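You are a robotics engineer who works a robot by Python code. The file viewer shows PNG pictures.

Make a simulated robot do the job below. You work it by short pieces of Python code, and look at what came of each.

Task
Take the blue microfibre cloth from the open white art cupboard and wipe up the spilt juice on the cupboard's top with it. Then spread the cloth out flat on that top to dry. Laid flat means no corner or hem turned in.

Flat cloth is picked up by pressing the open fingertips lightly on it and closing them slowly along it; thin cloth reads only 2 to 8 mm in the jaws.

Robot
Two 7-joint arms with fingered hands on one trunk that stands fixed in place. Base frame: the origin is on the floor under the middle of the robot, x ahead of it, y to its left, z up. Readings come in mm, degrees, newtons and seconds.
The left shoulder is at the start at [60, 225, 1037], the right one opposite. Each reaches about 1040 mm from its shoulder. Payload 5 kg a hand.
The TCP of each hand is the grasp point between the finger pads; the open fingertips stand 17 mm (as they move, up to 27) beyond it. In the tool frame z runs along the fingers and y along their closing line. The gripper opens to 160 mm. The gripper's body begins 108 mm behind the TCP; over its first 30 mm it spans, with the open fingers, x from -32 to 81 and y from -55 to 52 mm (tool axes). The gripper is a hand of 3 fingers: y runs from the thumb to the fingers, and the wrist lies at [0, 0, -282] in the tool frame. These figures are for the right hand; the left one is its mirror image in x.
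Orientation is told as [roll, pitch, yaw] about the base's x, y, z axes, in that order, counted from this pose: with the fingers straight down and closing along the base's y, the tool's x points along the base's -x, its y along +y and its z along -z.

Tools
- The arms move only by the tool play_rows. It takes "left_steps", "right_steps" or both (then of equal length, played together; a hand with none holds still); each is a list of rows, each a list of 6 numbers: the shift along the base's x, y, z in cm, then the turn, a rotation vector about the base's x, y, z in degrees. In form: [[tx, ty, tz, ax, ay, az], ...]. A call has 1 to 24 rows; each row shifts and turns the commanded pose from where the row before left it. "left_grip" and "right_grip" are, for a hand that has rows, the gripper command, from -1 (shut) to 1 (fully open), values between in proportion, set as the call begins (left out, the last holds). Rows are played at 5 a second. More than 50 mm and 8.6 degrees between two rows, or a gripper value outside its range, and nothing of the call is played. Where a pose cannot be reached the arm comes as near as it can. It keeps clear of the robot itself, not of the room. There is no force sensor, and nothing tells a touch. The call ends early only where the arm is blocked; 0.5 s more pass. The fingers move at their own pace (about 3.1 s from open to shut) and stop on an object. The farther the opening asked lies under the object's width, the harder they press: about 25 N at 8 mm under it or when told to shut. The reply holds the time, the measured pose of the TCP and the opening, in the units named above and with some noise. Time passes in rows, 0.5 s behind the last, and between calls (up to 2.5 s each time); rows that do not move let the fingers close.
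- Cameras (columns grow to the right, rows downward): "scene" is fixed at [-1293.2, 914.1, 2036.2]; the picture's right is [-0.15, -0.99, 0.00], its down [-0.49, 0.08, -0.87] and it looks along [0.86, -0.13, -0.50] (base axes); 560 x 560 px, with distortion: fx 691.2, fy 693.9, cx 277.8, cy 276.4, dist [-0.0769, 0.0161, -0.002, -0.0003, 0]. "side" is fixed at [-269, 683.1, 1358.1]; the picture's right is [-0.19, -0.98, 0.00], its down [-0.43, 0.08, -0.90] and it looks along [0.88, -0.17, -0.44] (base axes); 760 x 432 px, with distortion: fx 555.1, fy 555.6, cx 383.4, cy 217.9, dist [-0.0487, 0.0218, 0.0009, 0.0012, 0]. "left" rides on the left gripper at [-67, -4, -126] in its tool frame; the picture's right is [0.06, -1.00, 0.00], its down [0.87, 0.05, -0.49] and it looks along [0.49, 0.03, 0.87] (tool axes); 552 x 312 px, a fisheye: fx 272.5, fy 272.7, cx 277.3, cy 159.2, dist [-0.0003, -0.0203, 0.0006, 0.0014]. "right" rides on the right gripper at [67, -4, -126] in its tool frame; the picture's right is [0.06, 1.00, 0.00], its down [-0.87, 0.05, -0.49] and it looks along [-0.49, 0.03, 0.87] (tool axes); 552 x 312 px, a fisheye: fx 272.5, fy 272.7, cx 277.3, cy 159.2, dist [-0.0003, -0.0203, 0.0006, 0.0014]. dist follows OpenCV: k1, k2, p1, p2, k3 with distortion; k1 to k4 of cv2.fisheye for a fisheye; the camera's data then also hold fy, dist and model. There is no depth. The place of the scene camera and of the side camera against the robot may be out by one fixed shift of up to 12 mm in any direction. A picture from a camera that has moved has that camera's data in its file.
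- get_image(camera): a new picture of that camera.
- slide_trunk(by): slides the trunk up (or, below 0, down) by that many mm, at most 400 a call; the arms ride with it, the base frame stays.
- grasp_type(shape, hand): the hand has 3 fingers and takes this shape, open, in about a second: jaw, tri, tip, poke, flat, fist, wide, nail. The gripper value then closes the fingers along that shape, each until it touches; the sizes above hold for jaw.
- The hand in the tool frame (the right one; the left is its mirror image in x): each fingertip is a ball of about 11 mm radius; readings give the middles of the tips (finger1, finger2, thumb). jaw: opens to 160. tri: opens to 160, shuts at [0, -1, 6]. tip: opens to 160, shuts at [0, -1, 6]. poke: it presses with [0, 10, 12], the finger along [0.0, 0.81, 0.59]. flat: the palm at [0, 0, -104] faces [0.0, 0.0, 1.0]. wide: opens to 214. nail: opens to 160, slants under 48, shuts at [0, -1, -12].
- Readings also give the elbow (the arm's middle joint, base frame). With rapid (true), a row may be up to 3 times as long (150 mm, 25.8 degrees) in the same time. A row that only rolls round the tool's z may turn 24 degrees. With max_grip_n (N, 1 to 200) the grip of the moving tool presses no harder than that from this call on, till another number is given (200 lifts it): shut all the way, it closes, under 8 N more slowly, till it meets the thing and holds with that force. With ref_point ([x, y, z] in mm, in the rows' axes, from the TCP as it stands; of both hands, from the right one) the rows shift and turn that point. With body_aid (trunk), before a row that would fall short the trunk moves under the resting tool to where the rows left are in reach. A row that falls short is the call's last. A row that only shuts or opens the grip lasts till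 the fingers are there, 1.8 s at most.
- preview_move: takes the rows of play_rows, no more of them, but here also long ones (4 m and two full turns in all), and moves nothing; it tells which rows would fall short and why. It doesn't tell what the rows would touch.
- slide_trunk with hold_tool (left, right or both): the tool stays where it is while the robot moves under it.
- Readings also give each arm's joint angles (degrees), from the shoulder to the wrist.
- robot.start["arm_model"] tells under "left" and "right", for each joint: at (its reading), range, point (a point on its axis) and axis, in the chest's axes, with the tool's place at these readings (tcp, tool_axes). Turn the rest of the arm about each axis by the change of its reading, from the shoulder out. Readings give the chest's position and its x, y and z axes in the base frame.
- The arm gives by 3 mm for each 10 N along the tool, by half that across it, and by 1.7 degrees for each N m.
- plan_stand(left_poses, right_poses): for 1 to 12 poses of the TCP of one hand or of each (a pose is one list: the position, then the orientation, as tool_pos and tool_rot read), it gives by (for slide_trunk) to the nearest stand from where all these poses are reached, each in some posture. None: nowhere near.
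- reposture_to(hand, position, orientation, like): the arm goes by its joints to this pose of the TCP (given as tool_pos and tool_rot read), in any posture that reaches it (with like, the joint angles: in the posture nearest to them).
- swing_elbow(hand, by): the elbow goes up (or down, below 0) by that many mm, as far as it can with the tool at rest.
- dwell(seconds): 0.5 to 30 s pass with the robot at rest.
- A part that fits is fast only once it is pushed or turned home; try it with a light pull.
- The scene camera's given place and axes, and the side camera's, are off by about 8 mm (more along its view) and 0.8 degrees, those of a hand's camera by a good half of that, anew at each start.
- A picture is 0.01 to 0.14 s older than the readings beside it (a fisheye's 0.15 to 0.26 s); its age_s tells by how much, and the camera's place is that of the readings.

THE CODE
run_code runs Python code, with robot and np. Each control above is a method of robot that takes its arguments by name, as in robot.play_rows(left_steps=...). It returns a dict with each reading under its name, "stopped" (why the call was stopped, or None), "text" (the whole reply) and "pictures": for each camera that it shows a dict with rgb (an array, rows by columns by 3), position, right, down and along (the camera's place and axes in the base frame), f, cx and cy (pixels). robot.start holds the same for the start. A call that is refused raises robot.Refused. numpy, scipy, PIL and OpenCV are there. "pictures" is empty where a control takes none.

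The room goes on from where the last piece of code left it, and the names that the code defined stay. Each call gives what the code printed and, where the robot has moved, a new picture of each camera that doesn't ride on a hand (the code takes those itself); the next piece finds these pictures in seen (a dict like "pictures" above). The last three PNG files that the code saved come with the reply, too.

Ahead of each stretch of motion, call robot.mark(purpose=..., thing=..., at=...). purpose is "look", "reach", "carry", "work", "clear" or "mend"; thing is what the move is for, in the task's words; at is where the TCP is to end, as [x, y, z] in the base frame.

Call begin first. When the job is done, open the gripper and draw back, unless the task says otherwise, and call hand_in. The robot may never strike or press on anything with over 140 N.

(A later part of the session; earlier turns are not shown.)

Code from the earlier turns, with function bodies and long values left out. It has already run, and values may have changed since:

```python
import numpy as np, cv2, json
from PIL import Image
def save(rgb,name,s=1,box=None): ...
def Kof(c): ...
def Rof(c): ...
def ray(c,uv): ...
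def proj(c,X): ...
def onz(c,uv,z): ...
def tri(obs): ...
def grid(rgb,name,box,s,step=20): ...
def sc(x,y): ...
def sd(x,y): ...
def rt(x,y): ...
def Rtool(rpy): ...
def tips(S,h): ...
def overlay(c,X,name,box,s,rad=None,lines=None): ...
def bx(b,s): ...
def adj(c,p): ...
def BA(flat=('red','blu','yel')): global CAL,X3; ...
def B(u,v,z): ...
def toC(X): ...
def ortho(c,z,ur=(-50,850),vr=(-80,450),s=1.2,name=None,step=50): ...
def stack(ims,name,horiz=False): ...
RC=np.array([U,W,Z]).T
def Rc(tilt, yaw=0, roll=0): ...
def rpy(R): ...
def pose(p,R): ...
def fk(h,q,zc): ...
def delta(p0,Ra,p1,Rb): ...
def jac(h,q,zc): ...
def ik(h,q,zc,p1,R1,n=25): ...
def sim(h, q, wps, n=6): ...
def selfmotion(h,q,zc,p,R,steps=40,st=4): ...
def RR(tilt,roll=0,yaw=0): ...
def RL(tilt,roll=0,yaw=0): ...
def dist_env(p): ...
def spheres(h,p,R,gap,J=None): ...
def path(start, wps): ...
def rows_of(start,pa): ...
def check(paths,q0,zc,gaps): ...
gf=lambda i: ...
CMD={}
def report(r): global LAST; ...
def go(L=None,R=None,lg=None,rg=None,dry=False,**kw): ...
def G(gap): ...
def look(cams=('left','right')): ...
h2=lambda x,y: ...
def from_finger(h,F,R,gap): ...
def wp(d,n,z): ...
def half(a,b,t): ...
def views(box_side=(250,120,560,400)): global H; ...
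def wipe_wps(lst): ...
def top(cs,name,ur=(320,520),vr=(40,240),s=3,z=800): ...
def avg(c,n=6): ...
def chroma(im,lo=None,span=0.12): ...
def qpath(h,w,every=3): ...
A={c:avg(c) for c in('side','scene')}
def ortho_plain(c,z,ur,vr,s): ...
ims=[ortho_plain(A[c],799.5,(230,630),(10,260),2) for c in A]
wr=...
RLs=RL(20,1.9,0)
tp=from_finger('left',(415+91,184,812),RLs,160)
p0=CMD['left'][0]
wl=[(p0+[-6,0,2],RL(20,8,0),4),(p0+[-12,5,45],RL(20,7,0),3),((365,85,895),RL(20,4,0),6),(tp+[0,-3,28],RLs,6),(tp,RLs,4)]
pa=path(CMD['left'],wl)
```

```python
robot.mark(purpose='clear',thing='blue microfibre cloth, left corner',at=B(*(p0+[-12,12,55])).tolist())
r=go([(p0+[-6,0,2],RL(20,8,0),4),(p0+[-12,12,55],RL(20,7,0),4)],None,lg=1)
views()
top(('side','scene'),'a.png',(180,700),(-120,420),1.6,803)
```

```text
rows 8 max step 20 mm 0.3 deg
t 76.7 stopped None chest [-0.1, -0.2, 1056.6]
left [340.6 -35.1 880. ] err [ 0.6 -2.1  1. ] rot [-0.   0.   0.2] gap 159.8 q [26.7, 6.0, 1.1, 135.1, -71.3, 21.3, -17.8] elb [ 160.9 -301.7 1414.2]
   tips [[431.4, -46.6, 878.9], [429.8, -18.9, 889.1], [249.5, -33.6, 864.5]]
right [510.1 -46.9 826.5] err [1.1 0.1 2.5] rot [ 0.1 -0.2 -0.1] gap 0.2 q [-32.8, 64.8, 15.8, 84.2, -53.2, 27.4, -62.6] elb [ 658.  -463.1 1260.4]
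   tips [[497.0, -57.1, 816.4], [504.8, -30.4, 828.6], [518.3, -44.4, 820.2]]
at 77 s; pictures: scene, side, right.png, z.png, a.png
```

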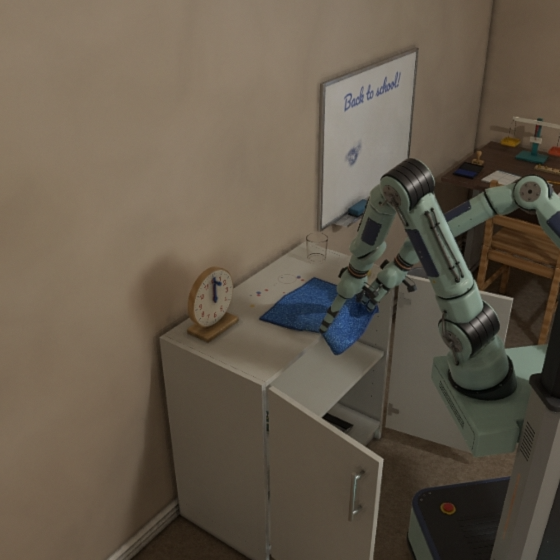

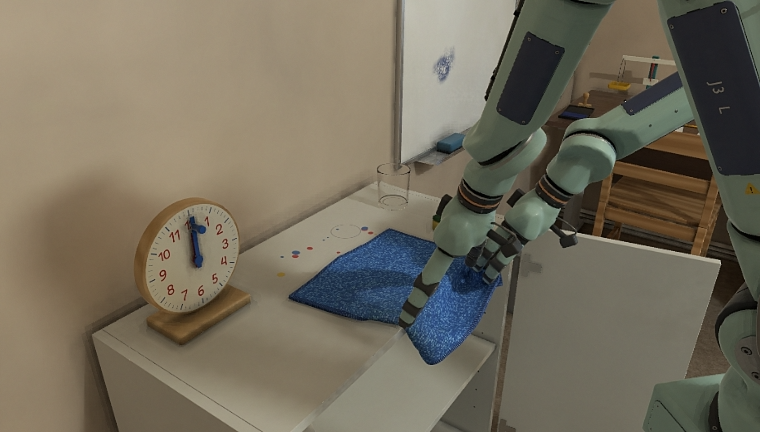

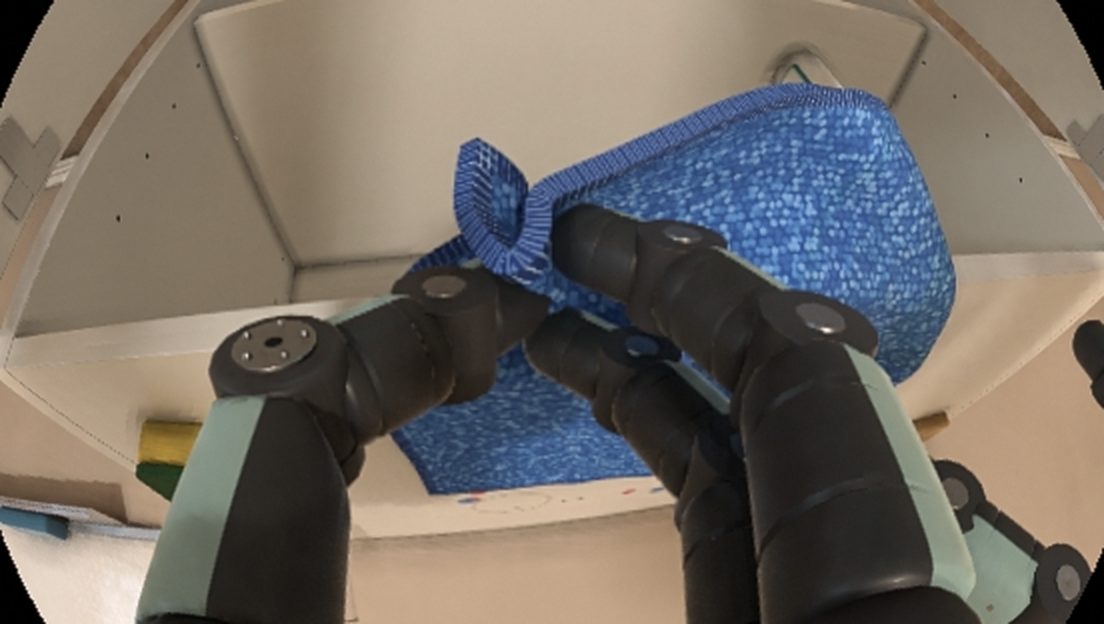

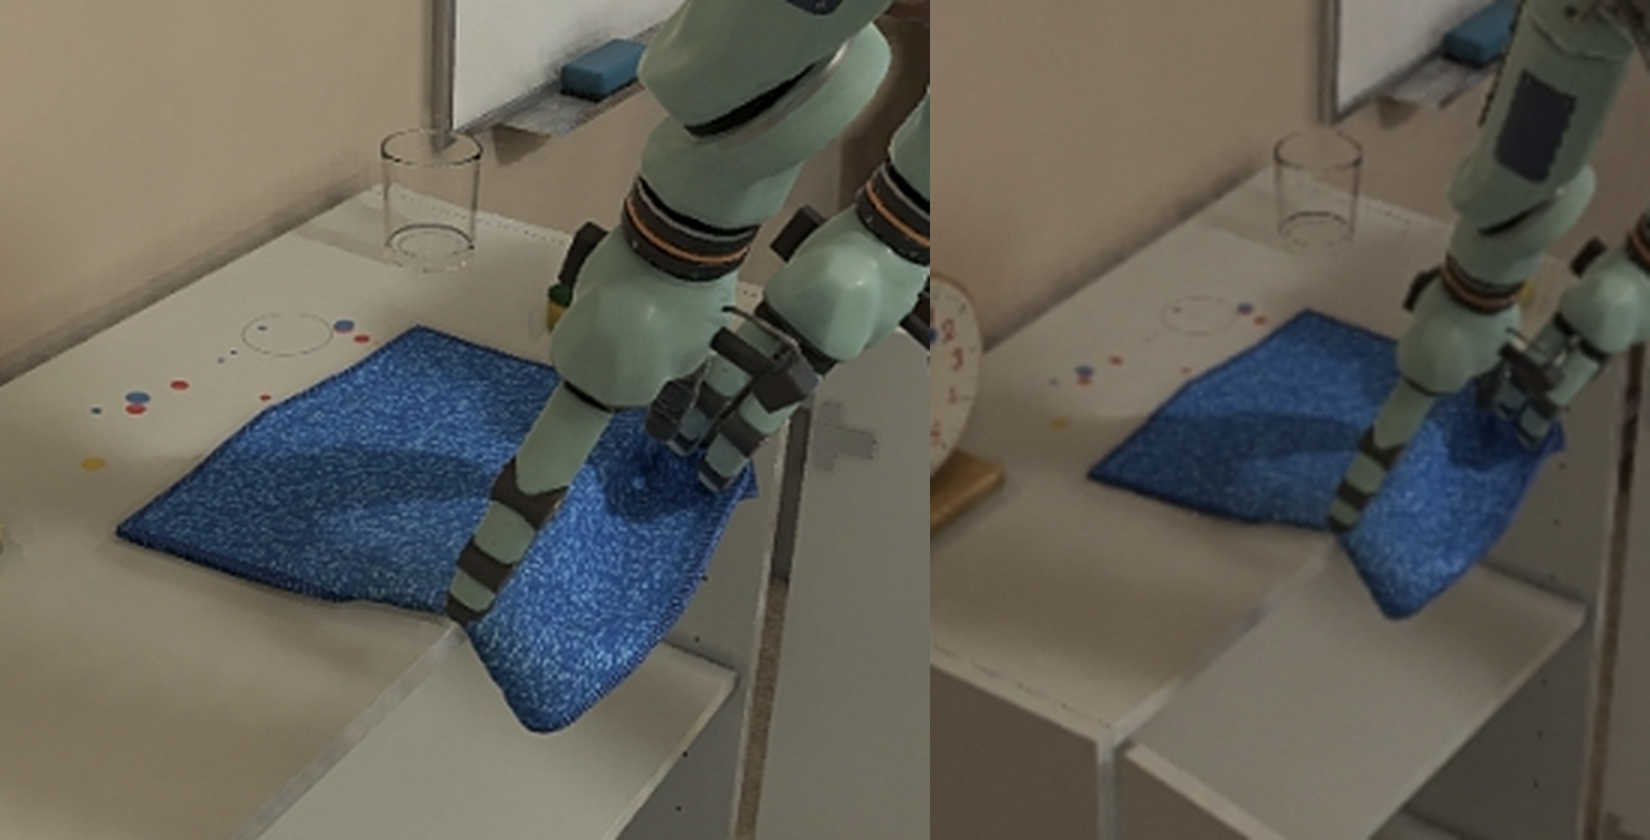

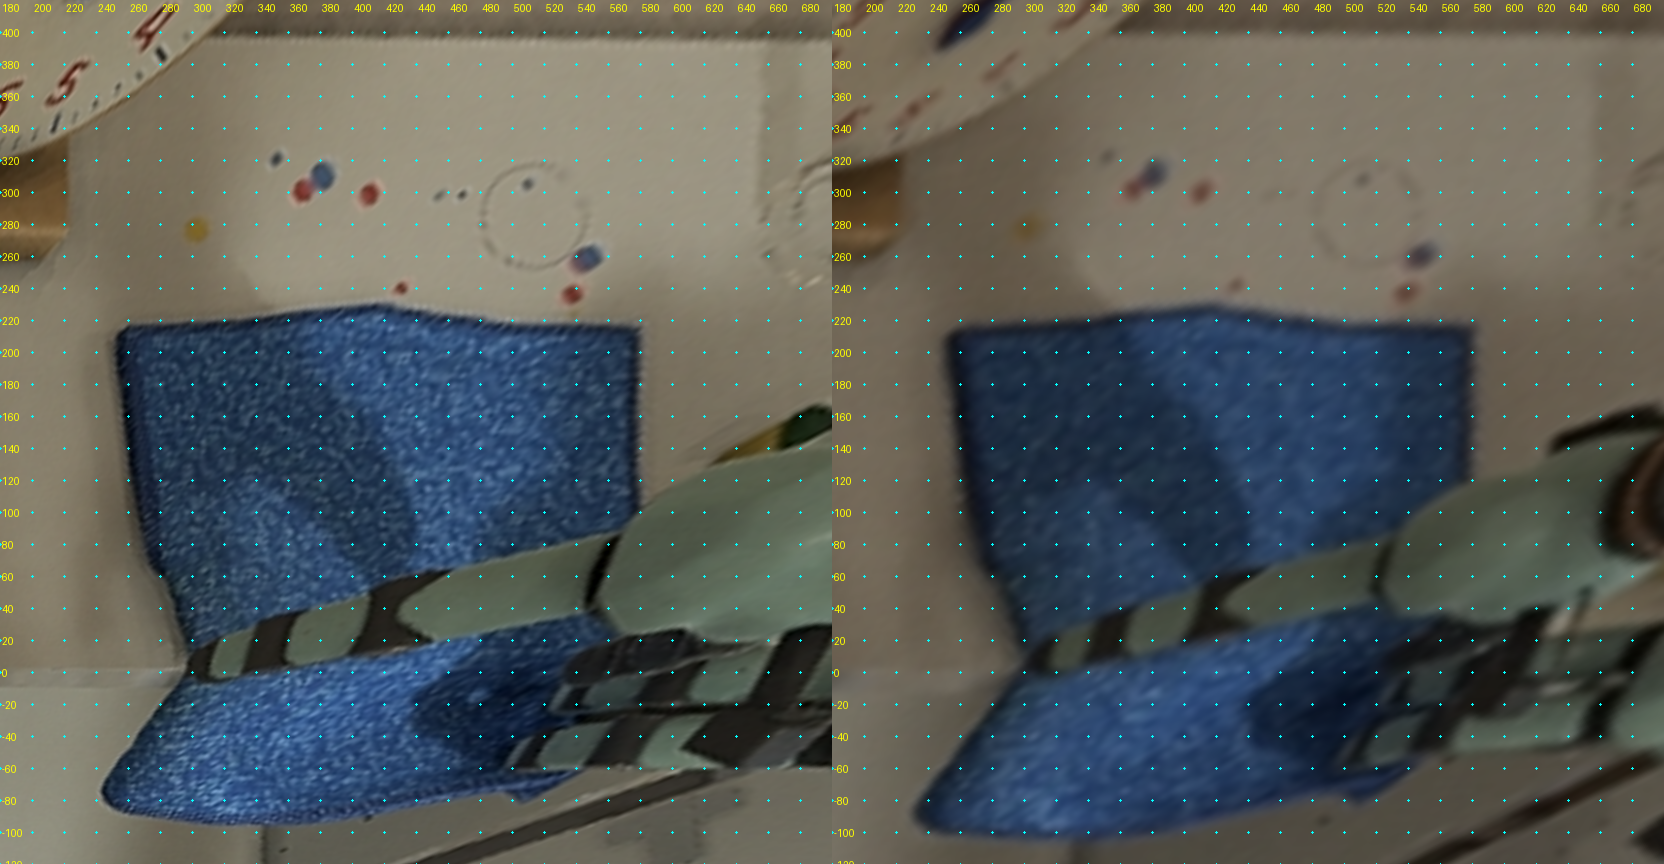

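```python
H=look(('left','right','side','scene'))
save(H['left']['rgb'],'left.png',2.5)
save(H['right']['rgb'],'right.png',6,(330,20,520,200))
save(avg('side')['rgb'],'a.png',8,(370,270,510,380))
```

```text
at 77 s; pictures: left.png, right.png, a.png
```

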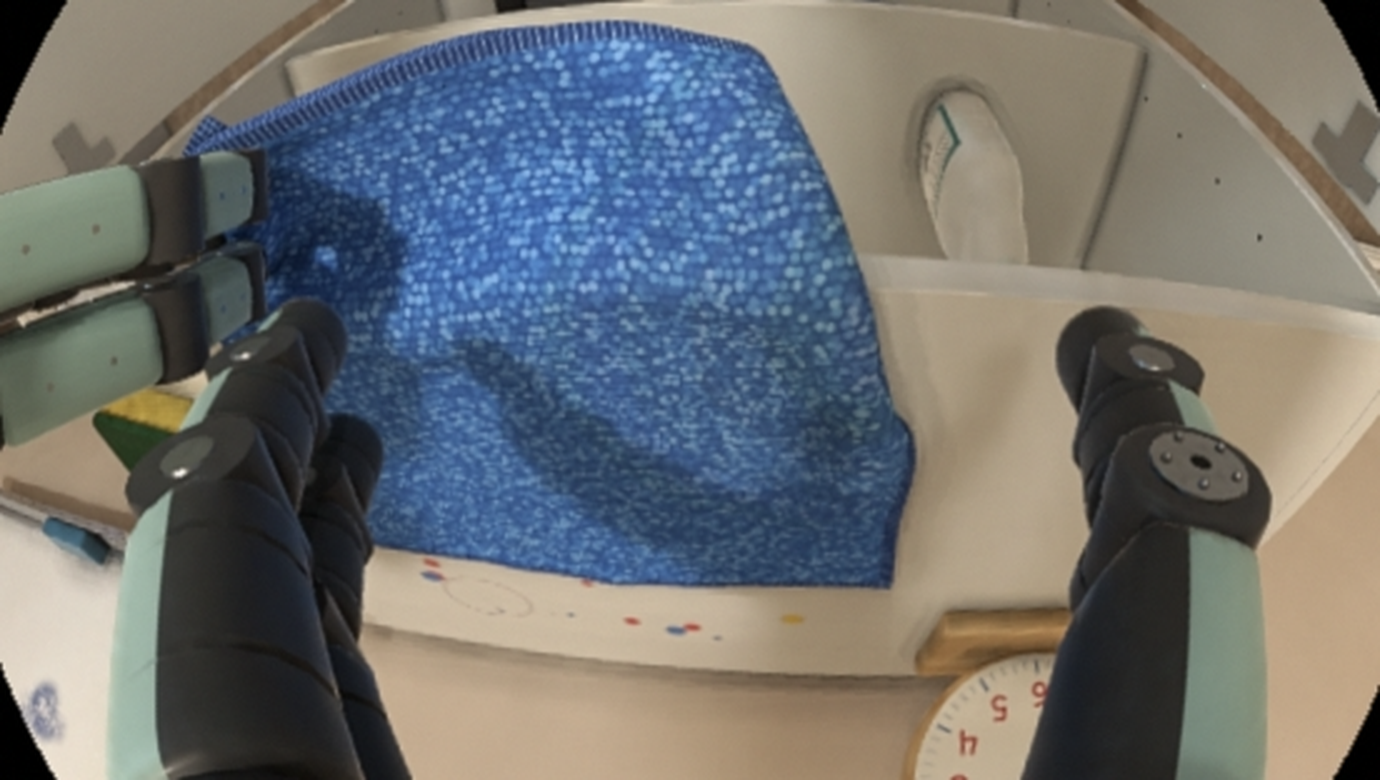

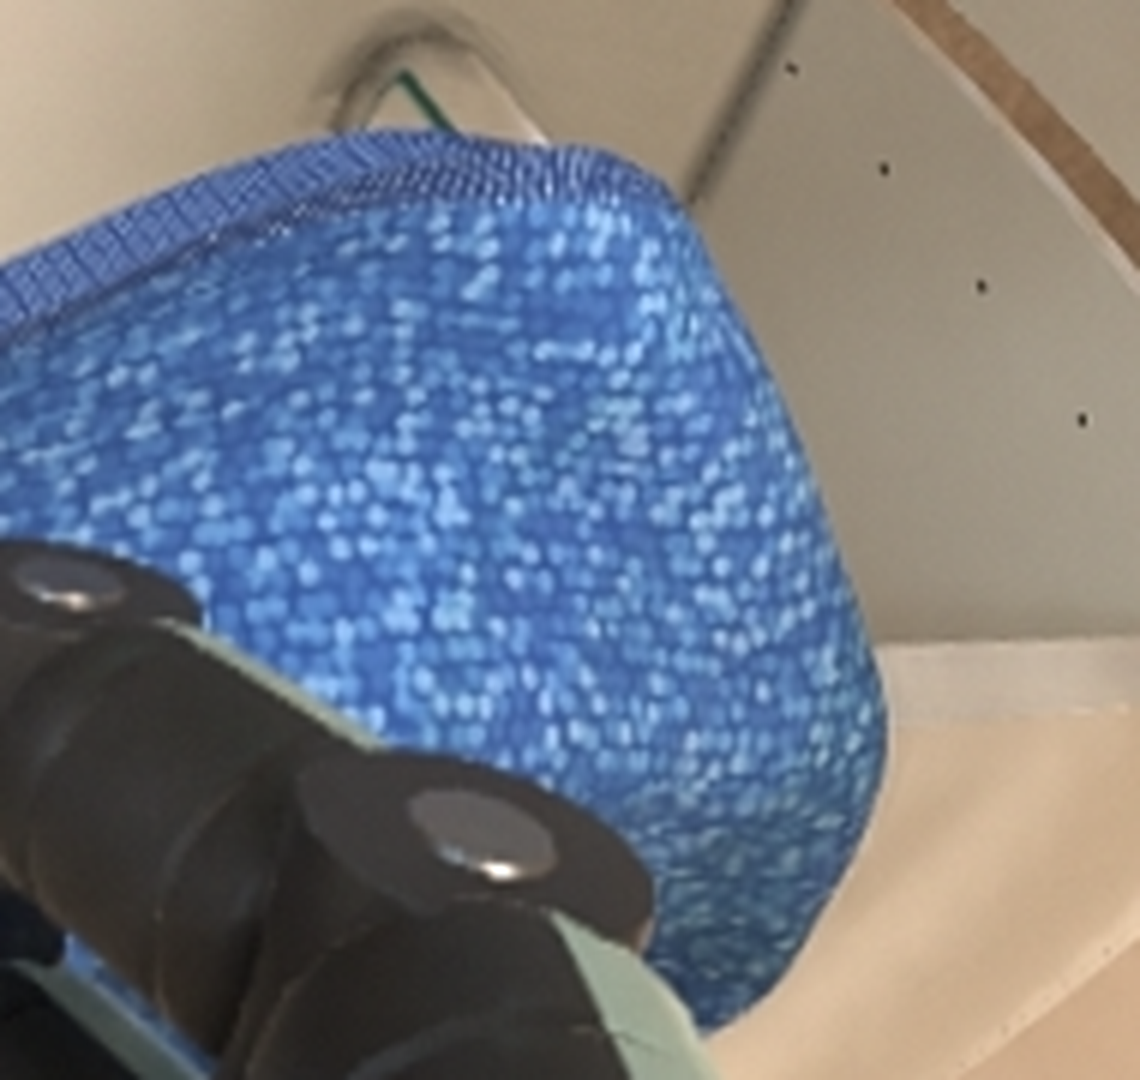

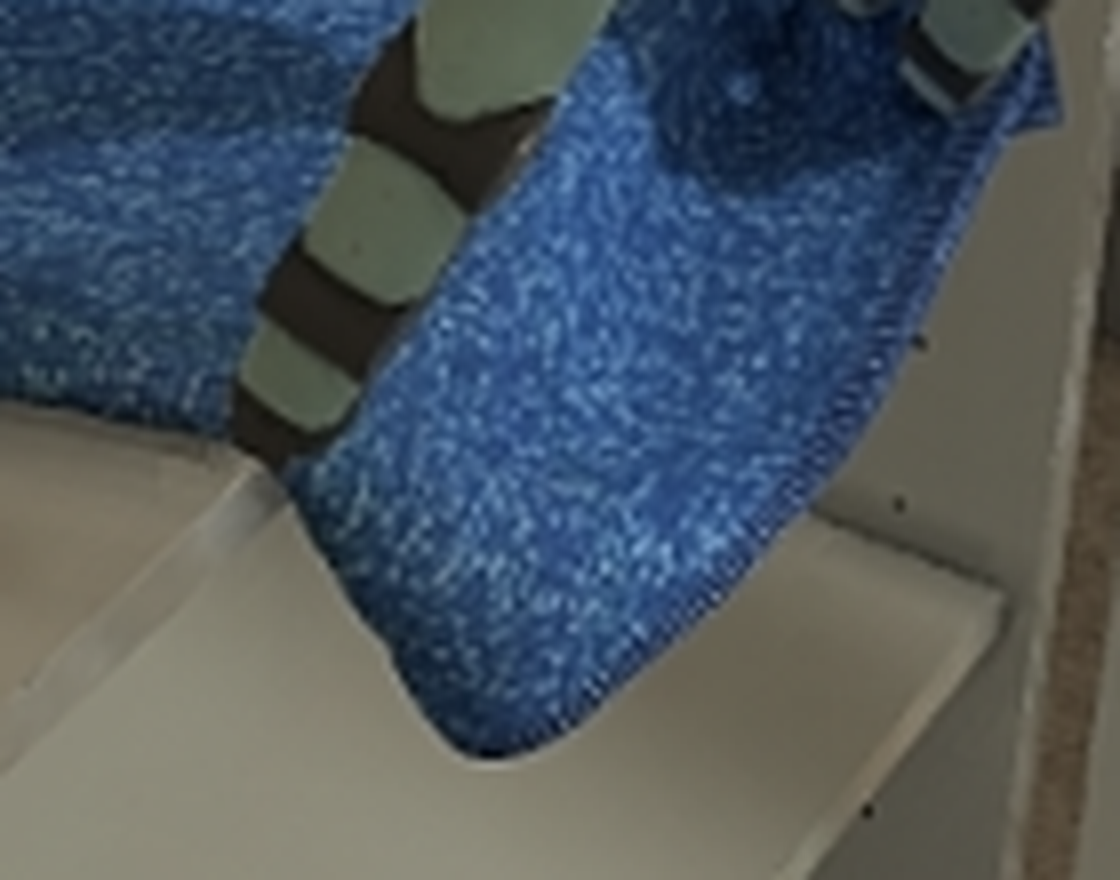

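```python
pr0=CMD['right'][0];Rr0=CMD['right'][1]
wl=[((365,85,895),RL(20,4,0),6),(tp+[0,-3,28],RLs,6),(tp,RLs,4)]
wr=[(pr0,Rr0,6),(pr0+[0,12,50],RR(32,10,0),6),(pr0+[0,18,68],RR(34,10,0),4)]
go(wl,wr,dry=True)
robot.mark(purpose='reach',thing='far hem of the blue microfibre cloth',at=B(*tp).tolist())
r=go(wl,wr)
views()
top(('side','scene'),'a.png',(180,700),(-120,420),1.6,803)
```

```text
rows 16 max step 27 mm 0.5 deg
rows 16 max step 12 mm 0.7 deg
left ikerr 0.2 q [ 29.  38.   5.  87. -57.  39. -48.] elb [ 244. -143. 1287.] {'top': (3, 15, 8)}
right ikerr 0.1 q [-35.  60.  15.  85. -53.  25. -60.] elb [ 652. -483. 1291.] {'top': (34, 0, 4)}
arm-arm (29, 0)
every row is in reach
rows 16 max step 27 mm 0.5 deg
rows 16 max step 12 mm 0.7 deg
t 80.9 stopped None chest [-0.2, -0.3, 1056.6]
left [412.6 196.9 822.3] err [-1.8  0.9  2.6] rot [0.  0.1 0.2] gap 159.5 q [28.1, 37.7, 3.6, 87.1, -56.2, 39.2, -48.6] elb [ 240.8 -143.8 1290.4]
   tips [[504.0, 184.7, 814.4], [502.8, 213.2, 824.9], [320.5, 198.5, 815.1]]
right [509.  -29.2 892. ] err [ 0.  -0.2  0. ] rot [ 0.1 -0.1  0.3] gap 0.2 q [-34.3, 59.8, 15.7, 84.9, -53.3, 25.6, -60.4] elb [ 652.5 -483.3 1288.8]
   tips [[495.8, -38.2, 880.9], [503.9, -12.9, 895.7], [517.3, -26.1, 886.0]]
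at 81 s; pictures: scene, side, right.png, z.png, a.png
```

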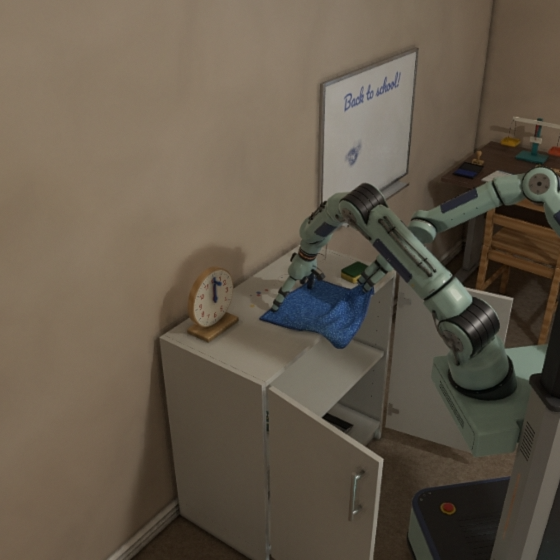

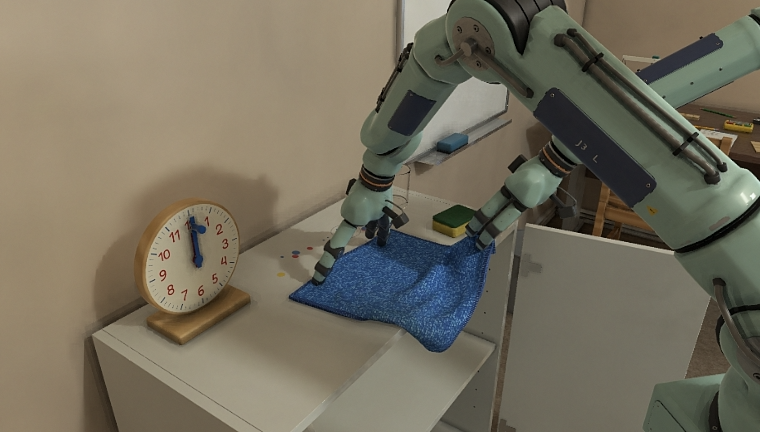

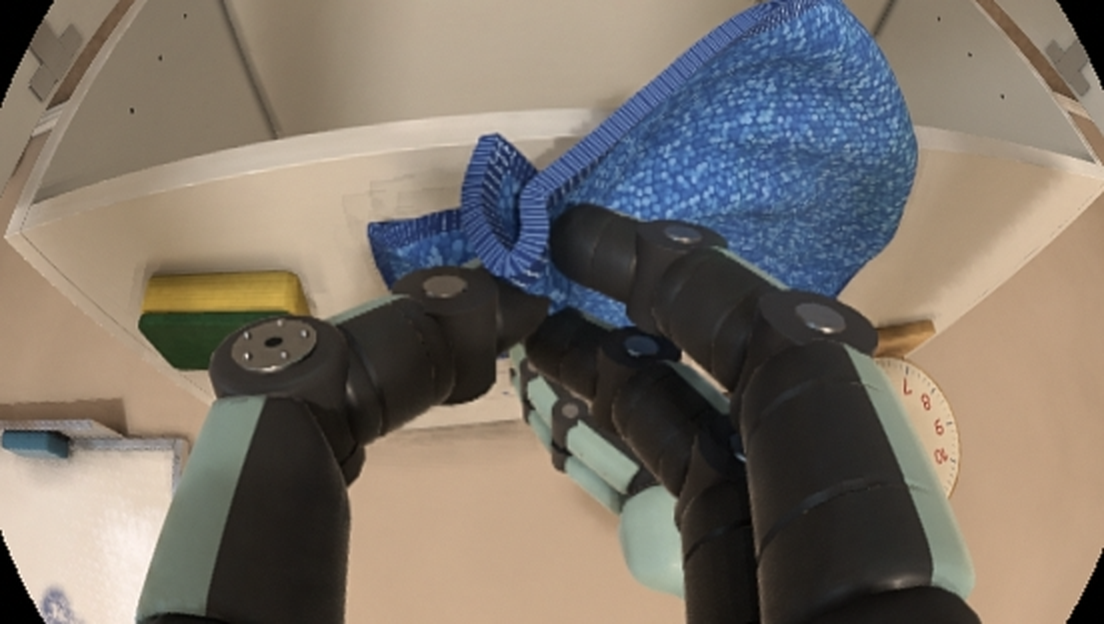

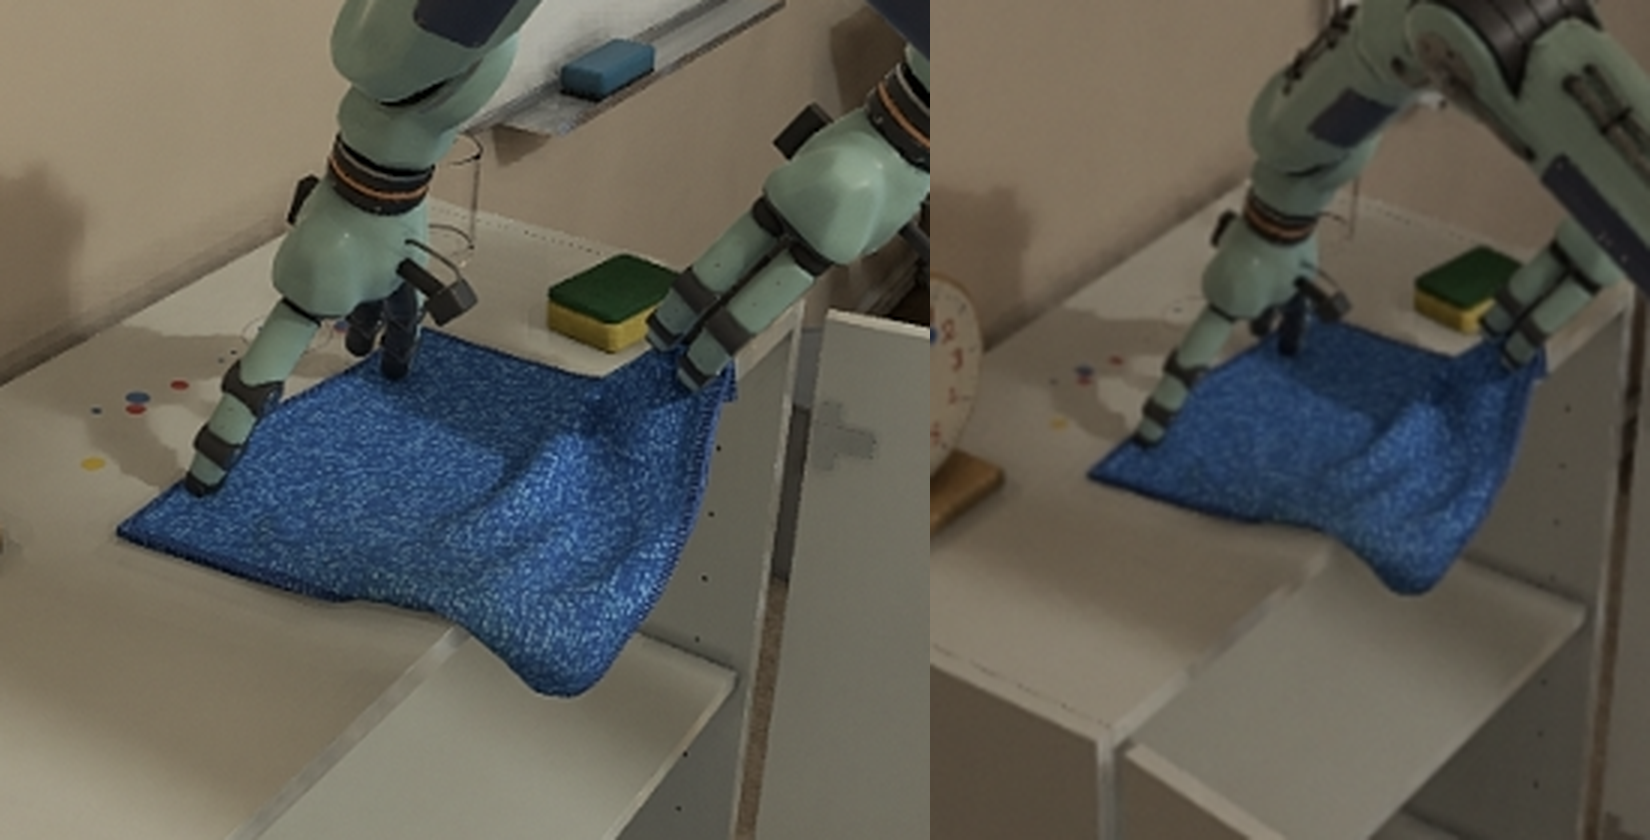

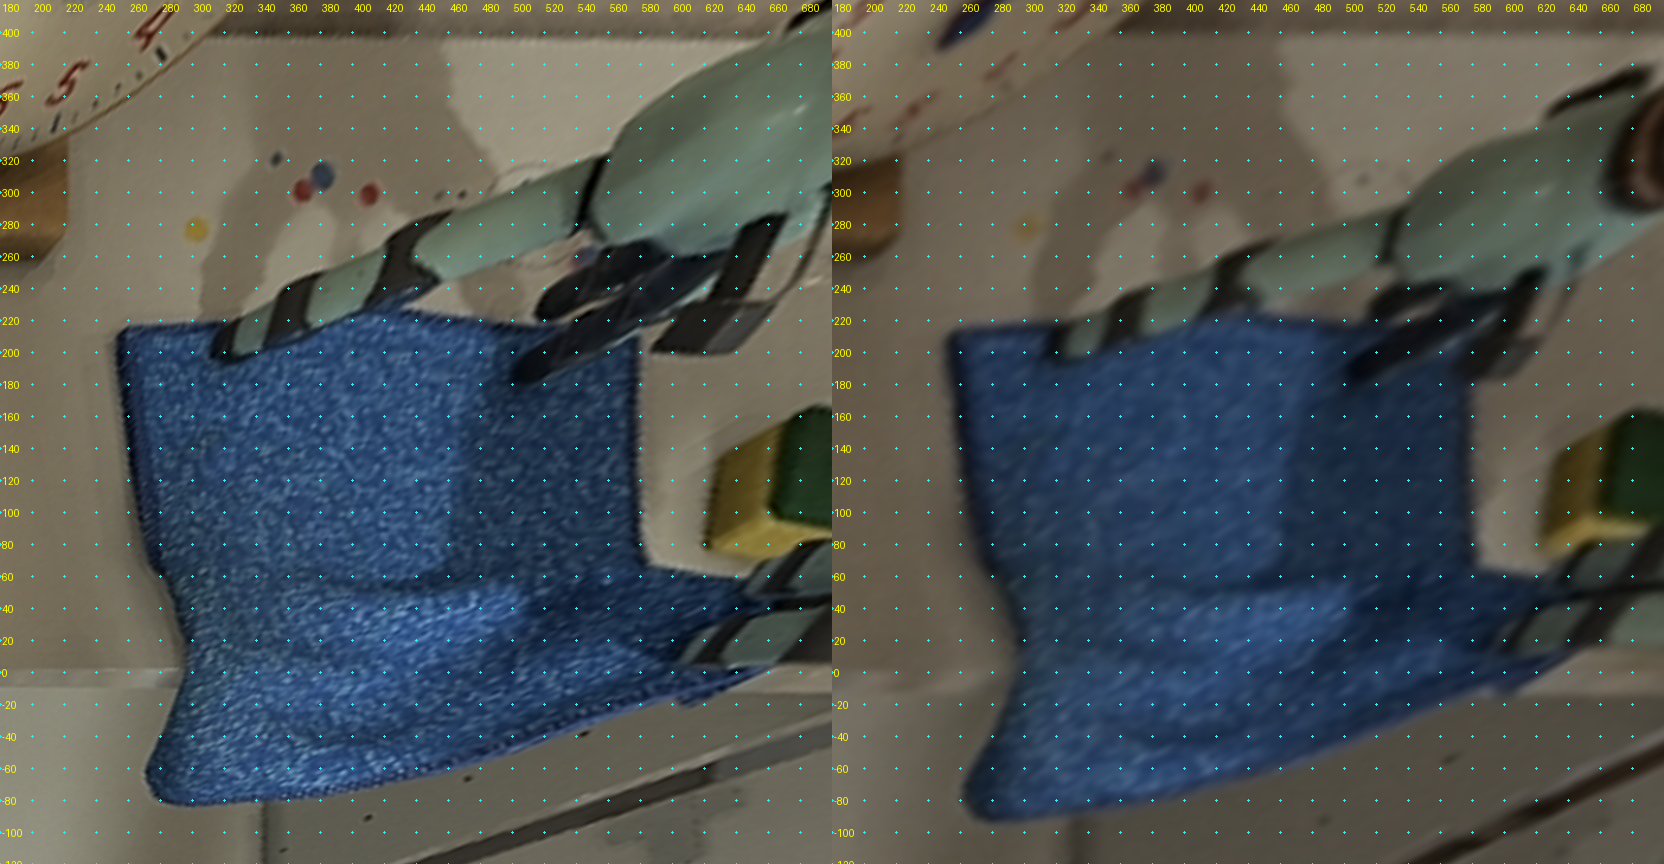

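```python
pr0=CMD['right'][0];Rr0=CMD['right'][1]
wr=[(pr0+[3,-2,2],Rr0,3),(pr0+[15,-45,25],RR(33,7,0),4),((545,-165,905),RR(32,4,0),6)]
go(None,wr,rg=1,dry=True)
robot.mark(purpose='clear',thing='blue microfibre cloth, right corner',at=B(*wr[-1][0]).tolist())
r=go(None,wr,rg=1)
views()
top(('side','scene'),'a.png',(180,700),(-120,420),1.6,803)
```

```text
rows 13 max step 18 mm 0.8 deg
right ikerr 0.1 q [-42.  42.   2. 112. -59.  14. -44.] elb [ 632. -569. 1381.] {'top': (68, 0, 8)}
left ikerr 0.0 q [ 28.  38.   4.  87. -56.  39. -49.] elb [ 246. -144. 1288.] {'top': (3, 12, 8)}
arm-arm (65, 0)
every row is in reach
rows 13 max step 18 mm 0.8 deg
t 85.3 stopped None chest [-0.2, -0.4, 1056.6]
left [412.2 196.7 821.9] err [-2.2  0.7  2.2] rot [0.  0.2 0.1] gap 159.5 q [28.1, 37.8, 3.6, 87.1, -56.3, 39.2, -48.7] elb [ 240.8 -143.8 1290.4]
   tips [[503.6, 184.3, 813.9], [502.5, 212.9, 824.3], [320.1, 198.4, 814.8]]
right [ 545.5 -163.1  905.3] err [0.5 1.9 0.3] rot [-0.   0.1  0. ] gap 159.7 q [-42.4, 42.4, 1.8, 112.2, -59.0, 14.1, -44.4] elb [ 632.6 -568.4 1383.1]
   tips [[454.4, -172.6, 899.0], [455.4, -147.4, 914.6], [636.9, -160.5, 893.8]]
at 86 s; pictures: scene, side, right.png, z.png, a.png
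```

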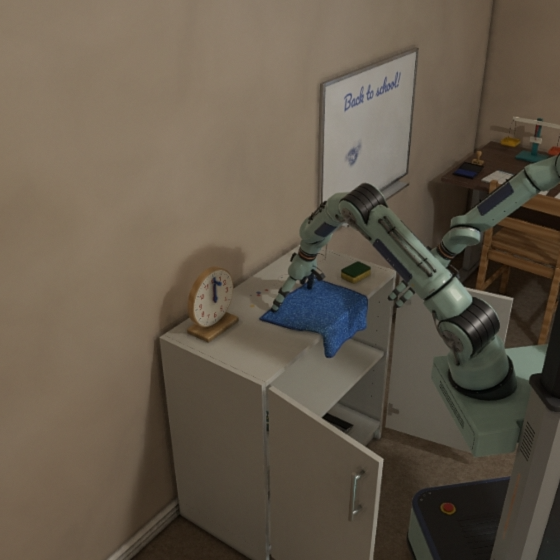

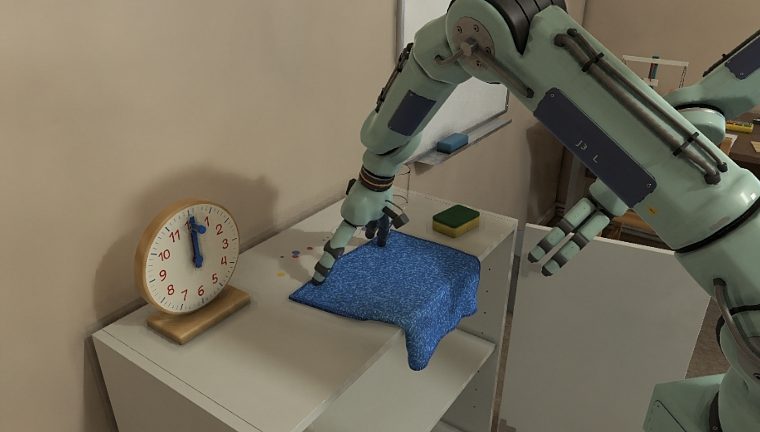

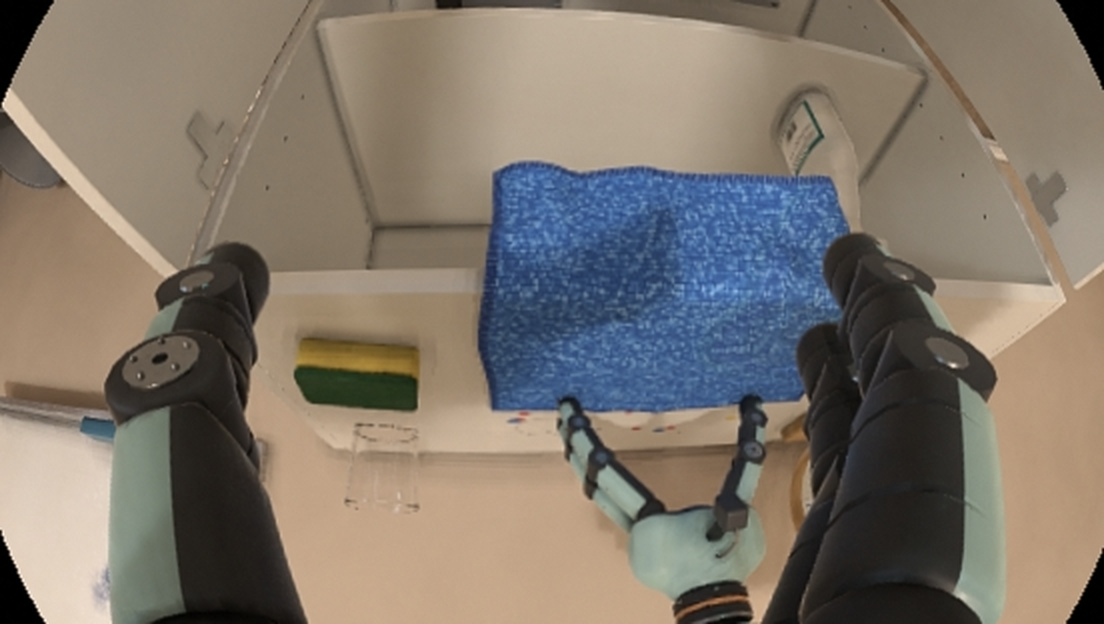

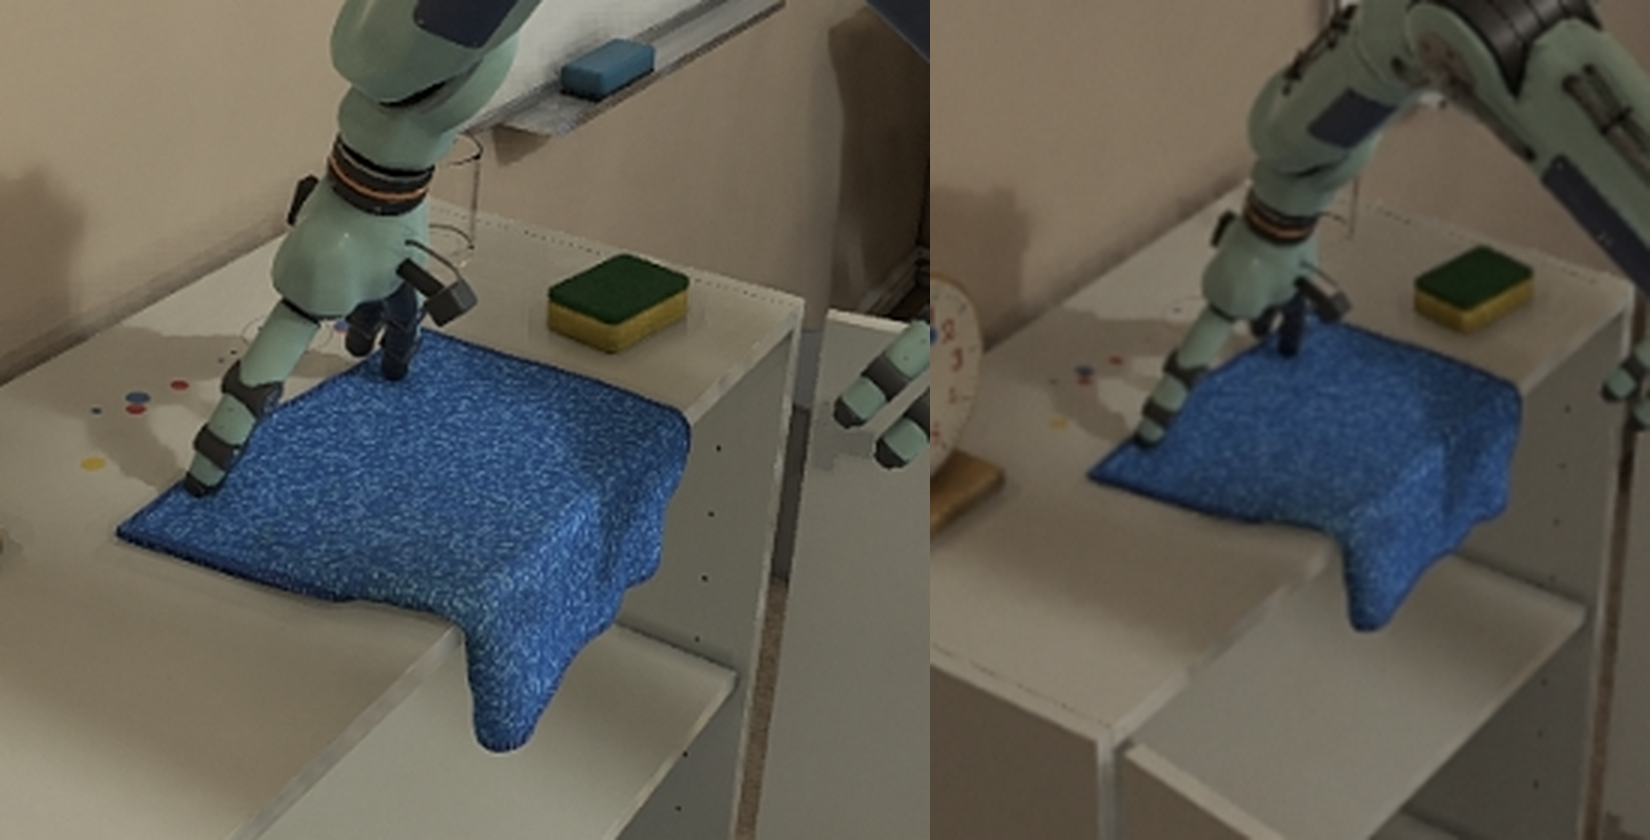

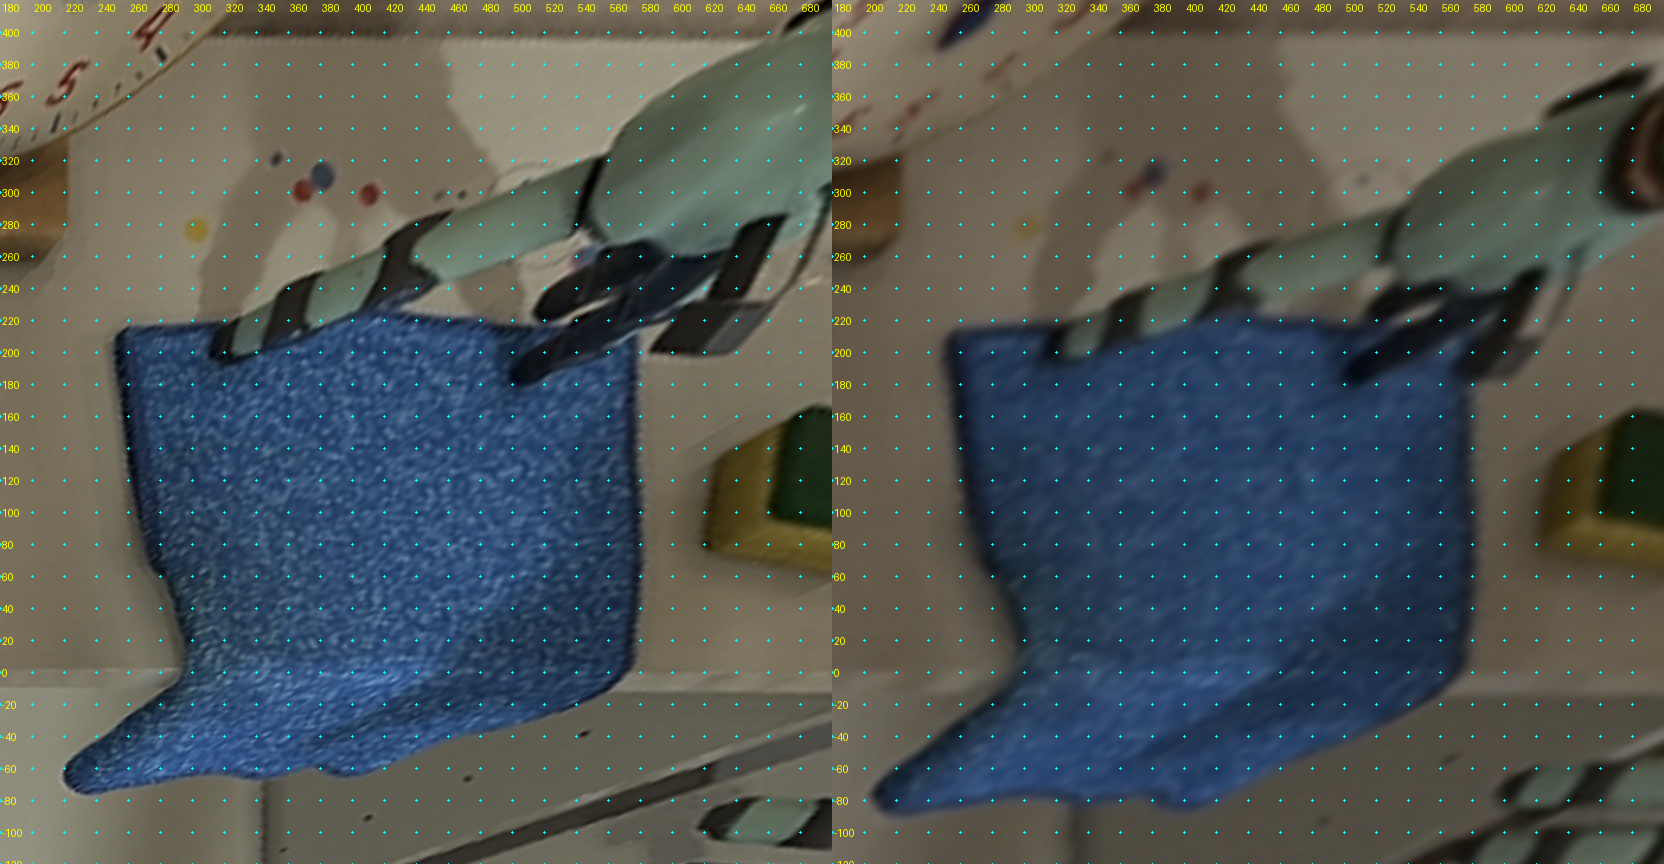

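```python
A={c:avg(c) for c in('side','right')}
im=Image.fromarray(A['right']['rgb']).crop((225,60,455,215)).rotate(180).resize((1380,930),Image.LANCZOS);im.save('a.png')
save(A['side']['rgb'],'b.png',7,(330,235,500,385))
```

```text
at 86 s; pictures: a.png, b.png
```

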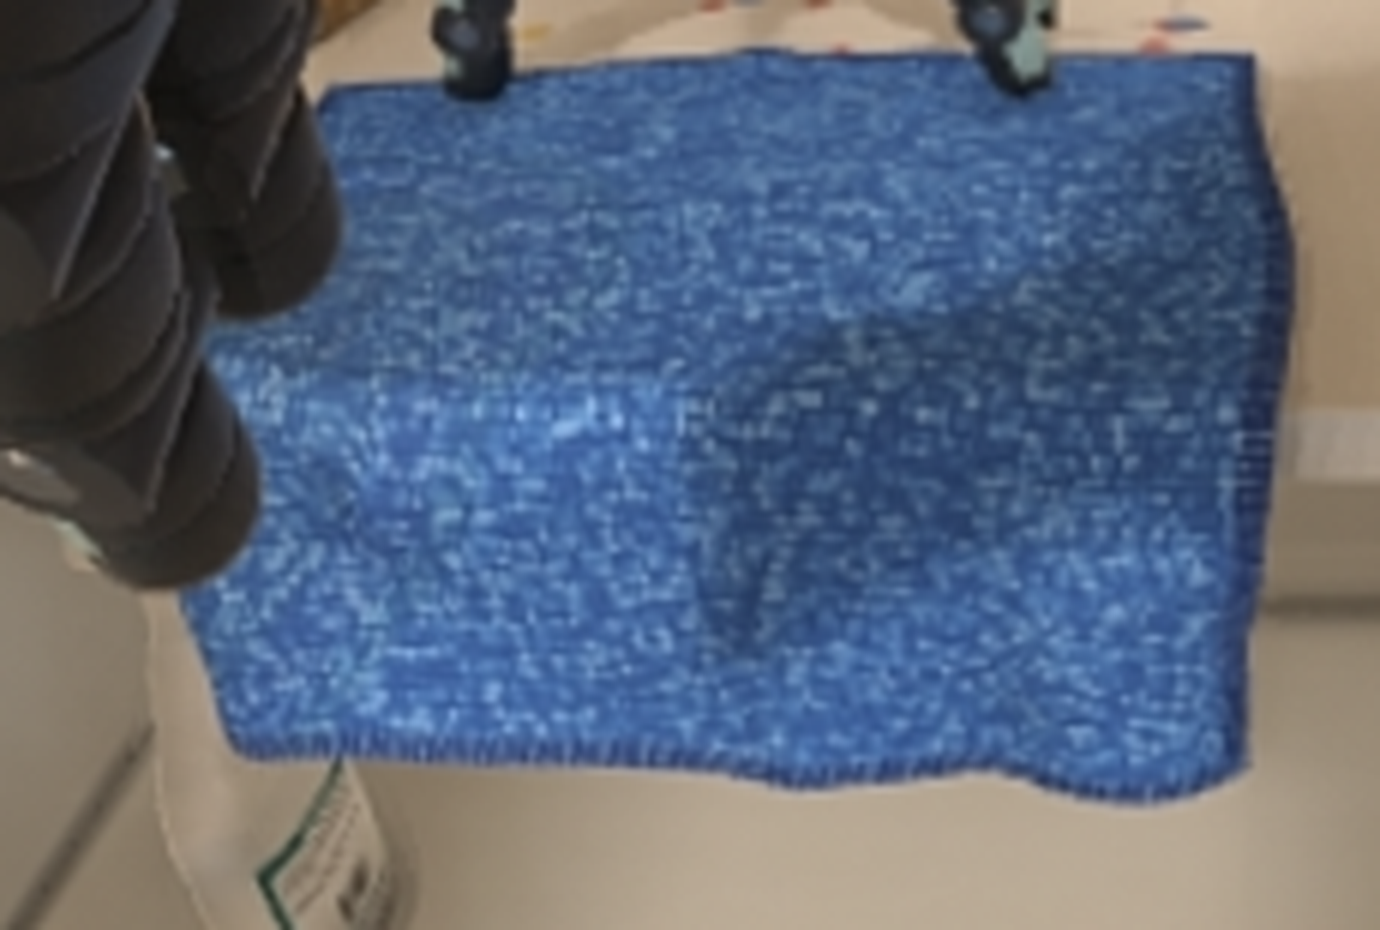

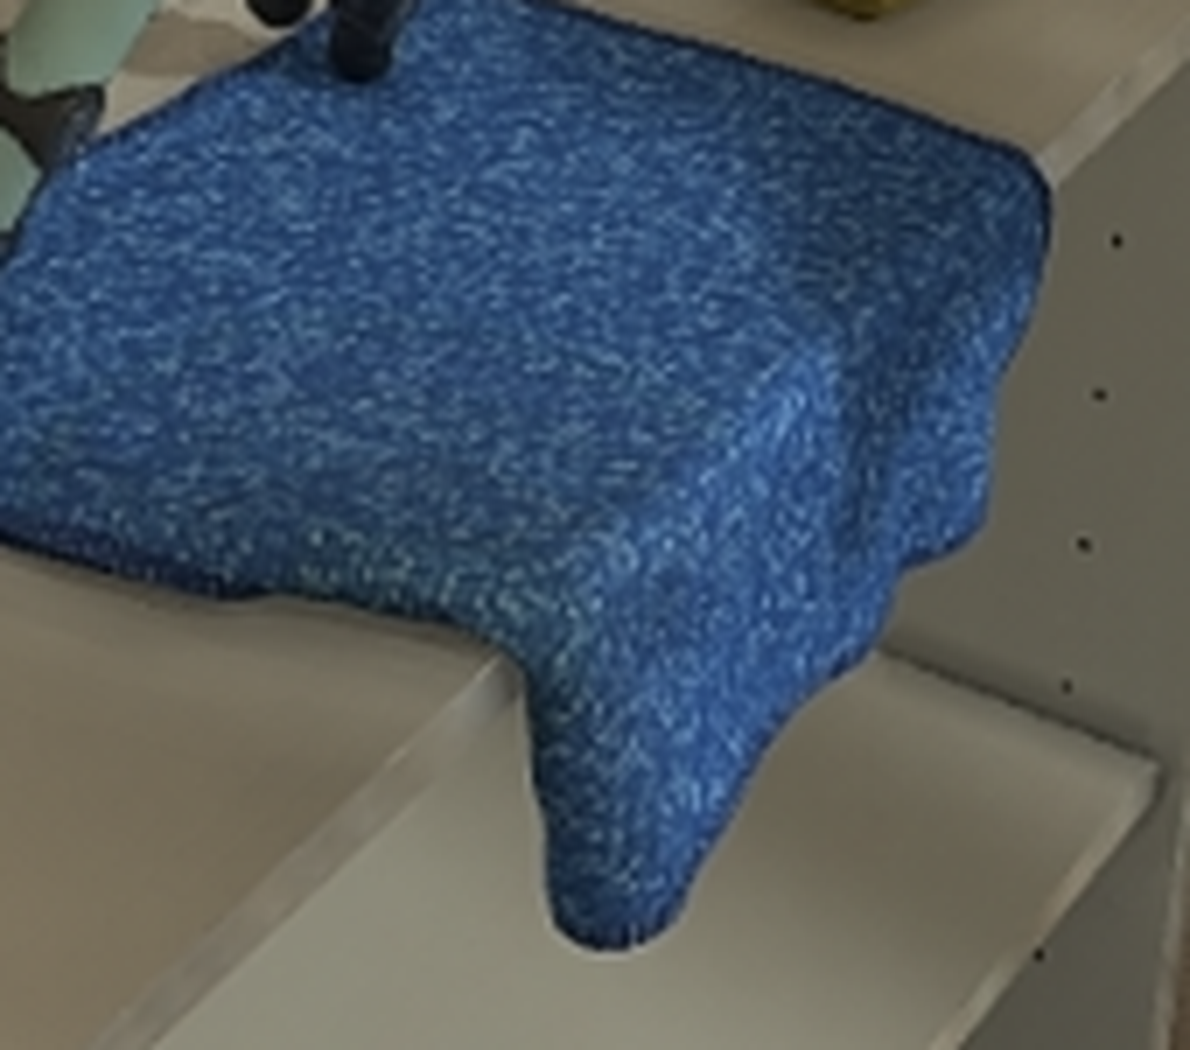

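```python
p1=CMD['left'][0]
wl=[(p1+[0,-8,-.3],RLs,1),(p1+[2,-84,-.3],RLs,6),(p1+[2,-92,-.3],RLs,1)]
robot.mark(purpose='mend',thing='rolled-under left hem of the blue microfibre cloth',at=B(*wl[-1][0]).tolist())
r=go(wl,None)
views((250,150,560,430))
top(('side','scene'),'a.png',(180,700),(-120,420),1.6,803)
```

```text
rows 8 max step 14 mm 0.0 deg
t 88.3 stopped None chest [-0.3, -0.4, 1056.5]
left [414.1 104.  821.1] err [-2.3 -0.1  1.7] rot [0.1 0.2 0.2] gap 159.1 q [20.6, 29.7, -2.3, 106.7, -65.6, 30.6, -28.0] elb [ 247.7 -187.  1338.1]
   tips [[505.5, 91.8, 813.1], [504.3, 120.3, 823.6], [322.0, 105.5, 814.0]]
right [ 545.5 -162.9  905. ] err [0.5 2.1 0. ] rot [-0.  -0.1  0.1] gap 159.7 q [-42.3, 42.5, 2.0, 112.0, -59.0, 14.4, -44.7] elb [ 632.5 -566.1 1377.3]
   tips [[454.5, -172.5, 898.5], [455.4, -147.4, 914.0], [637.0, -160.2, 893.7]]
at 89 s; pictures: scene, side, right.png, z.png, a.png
```

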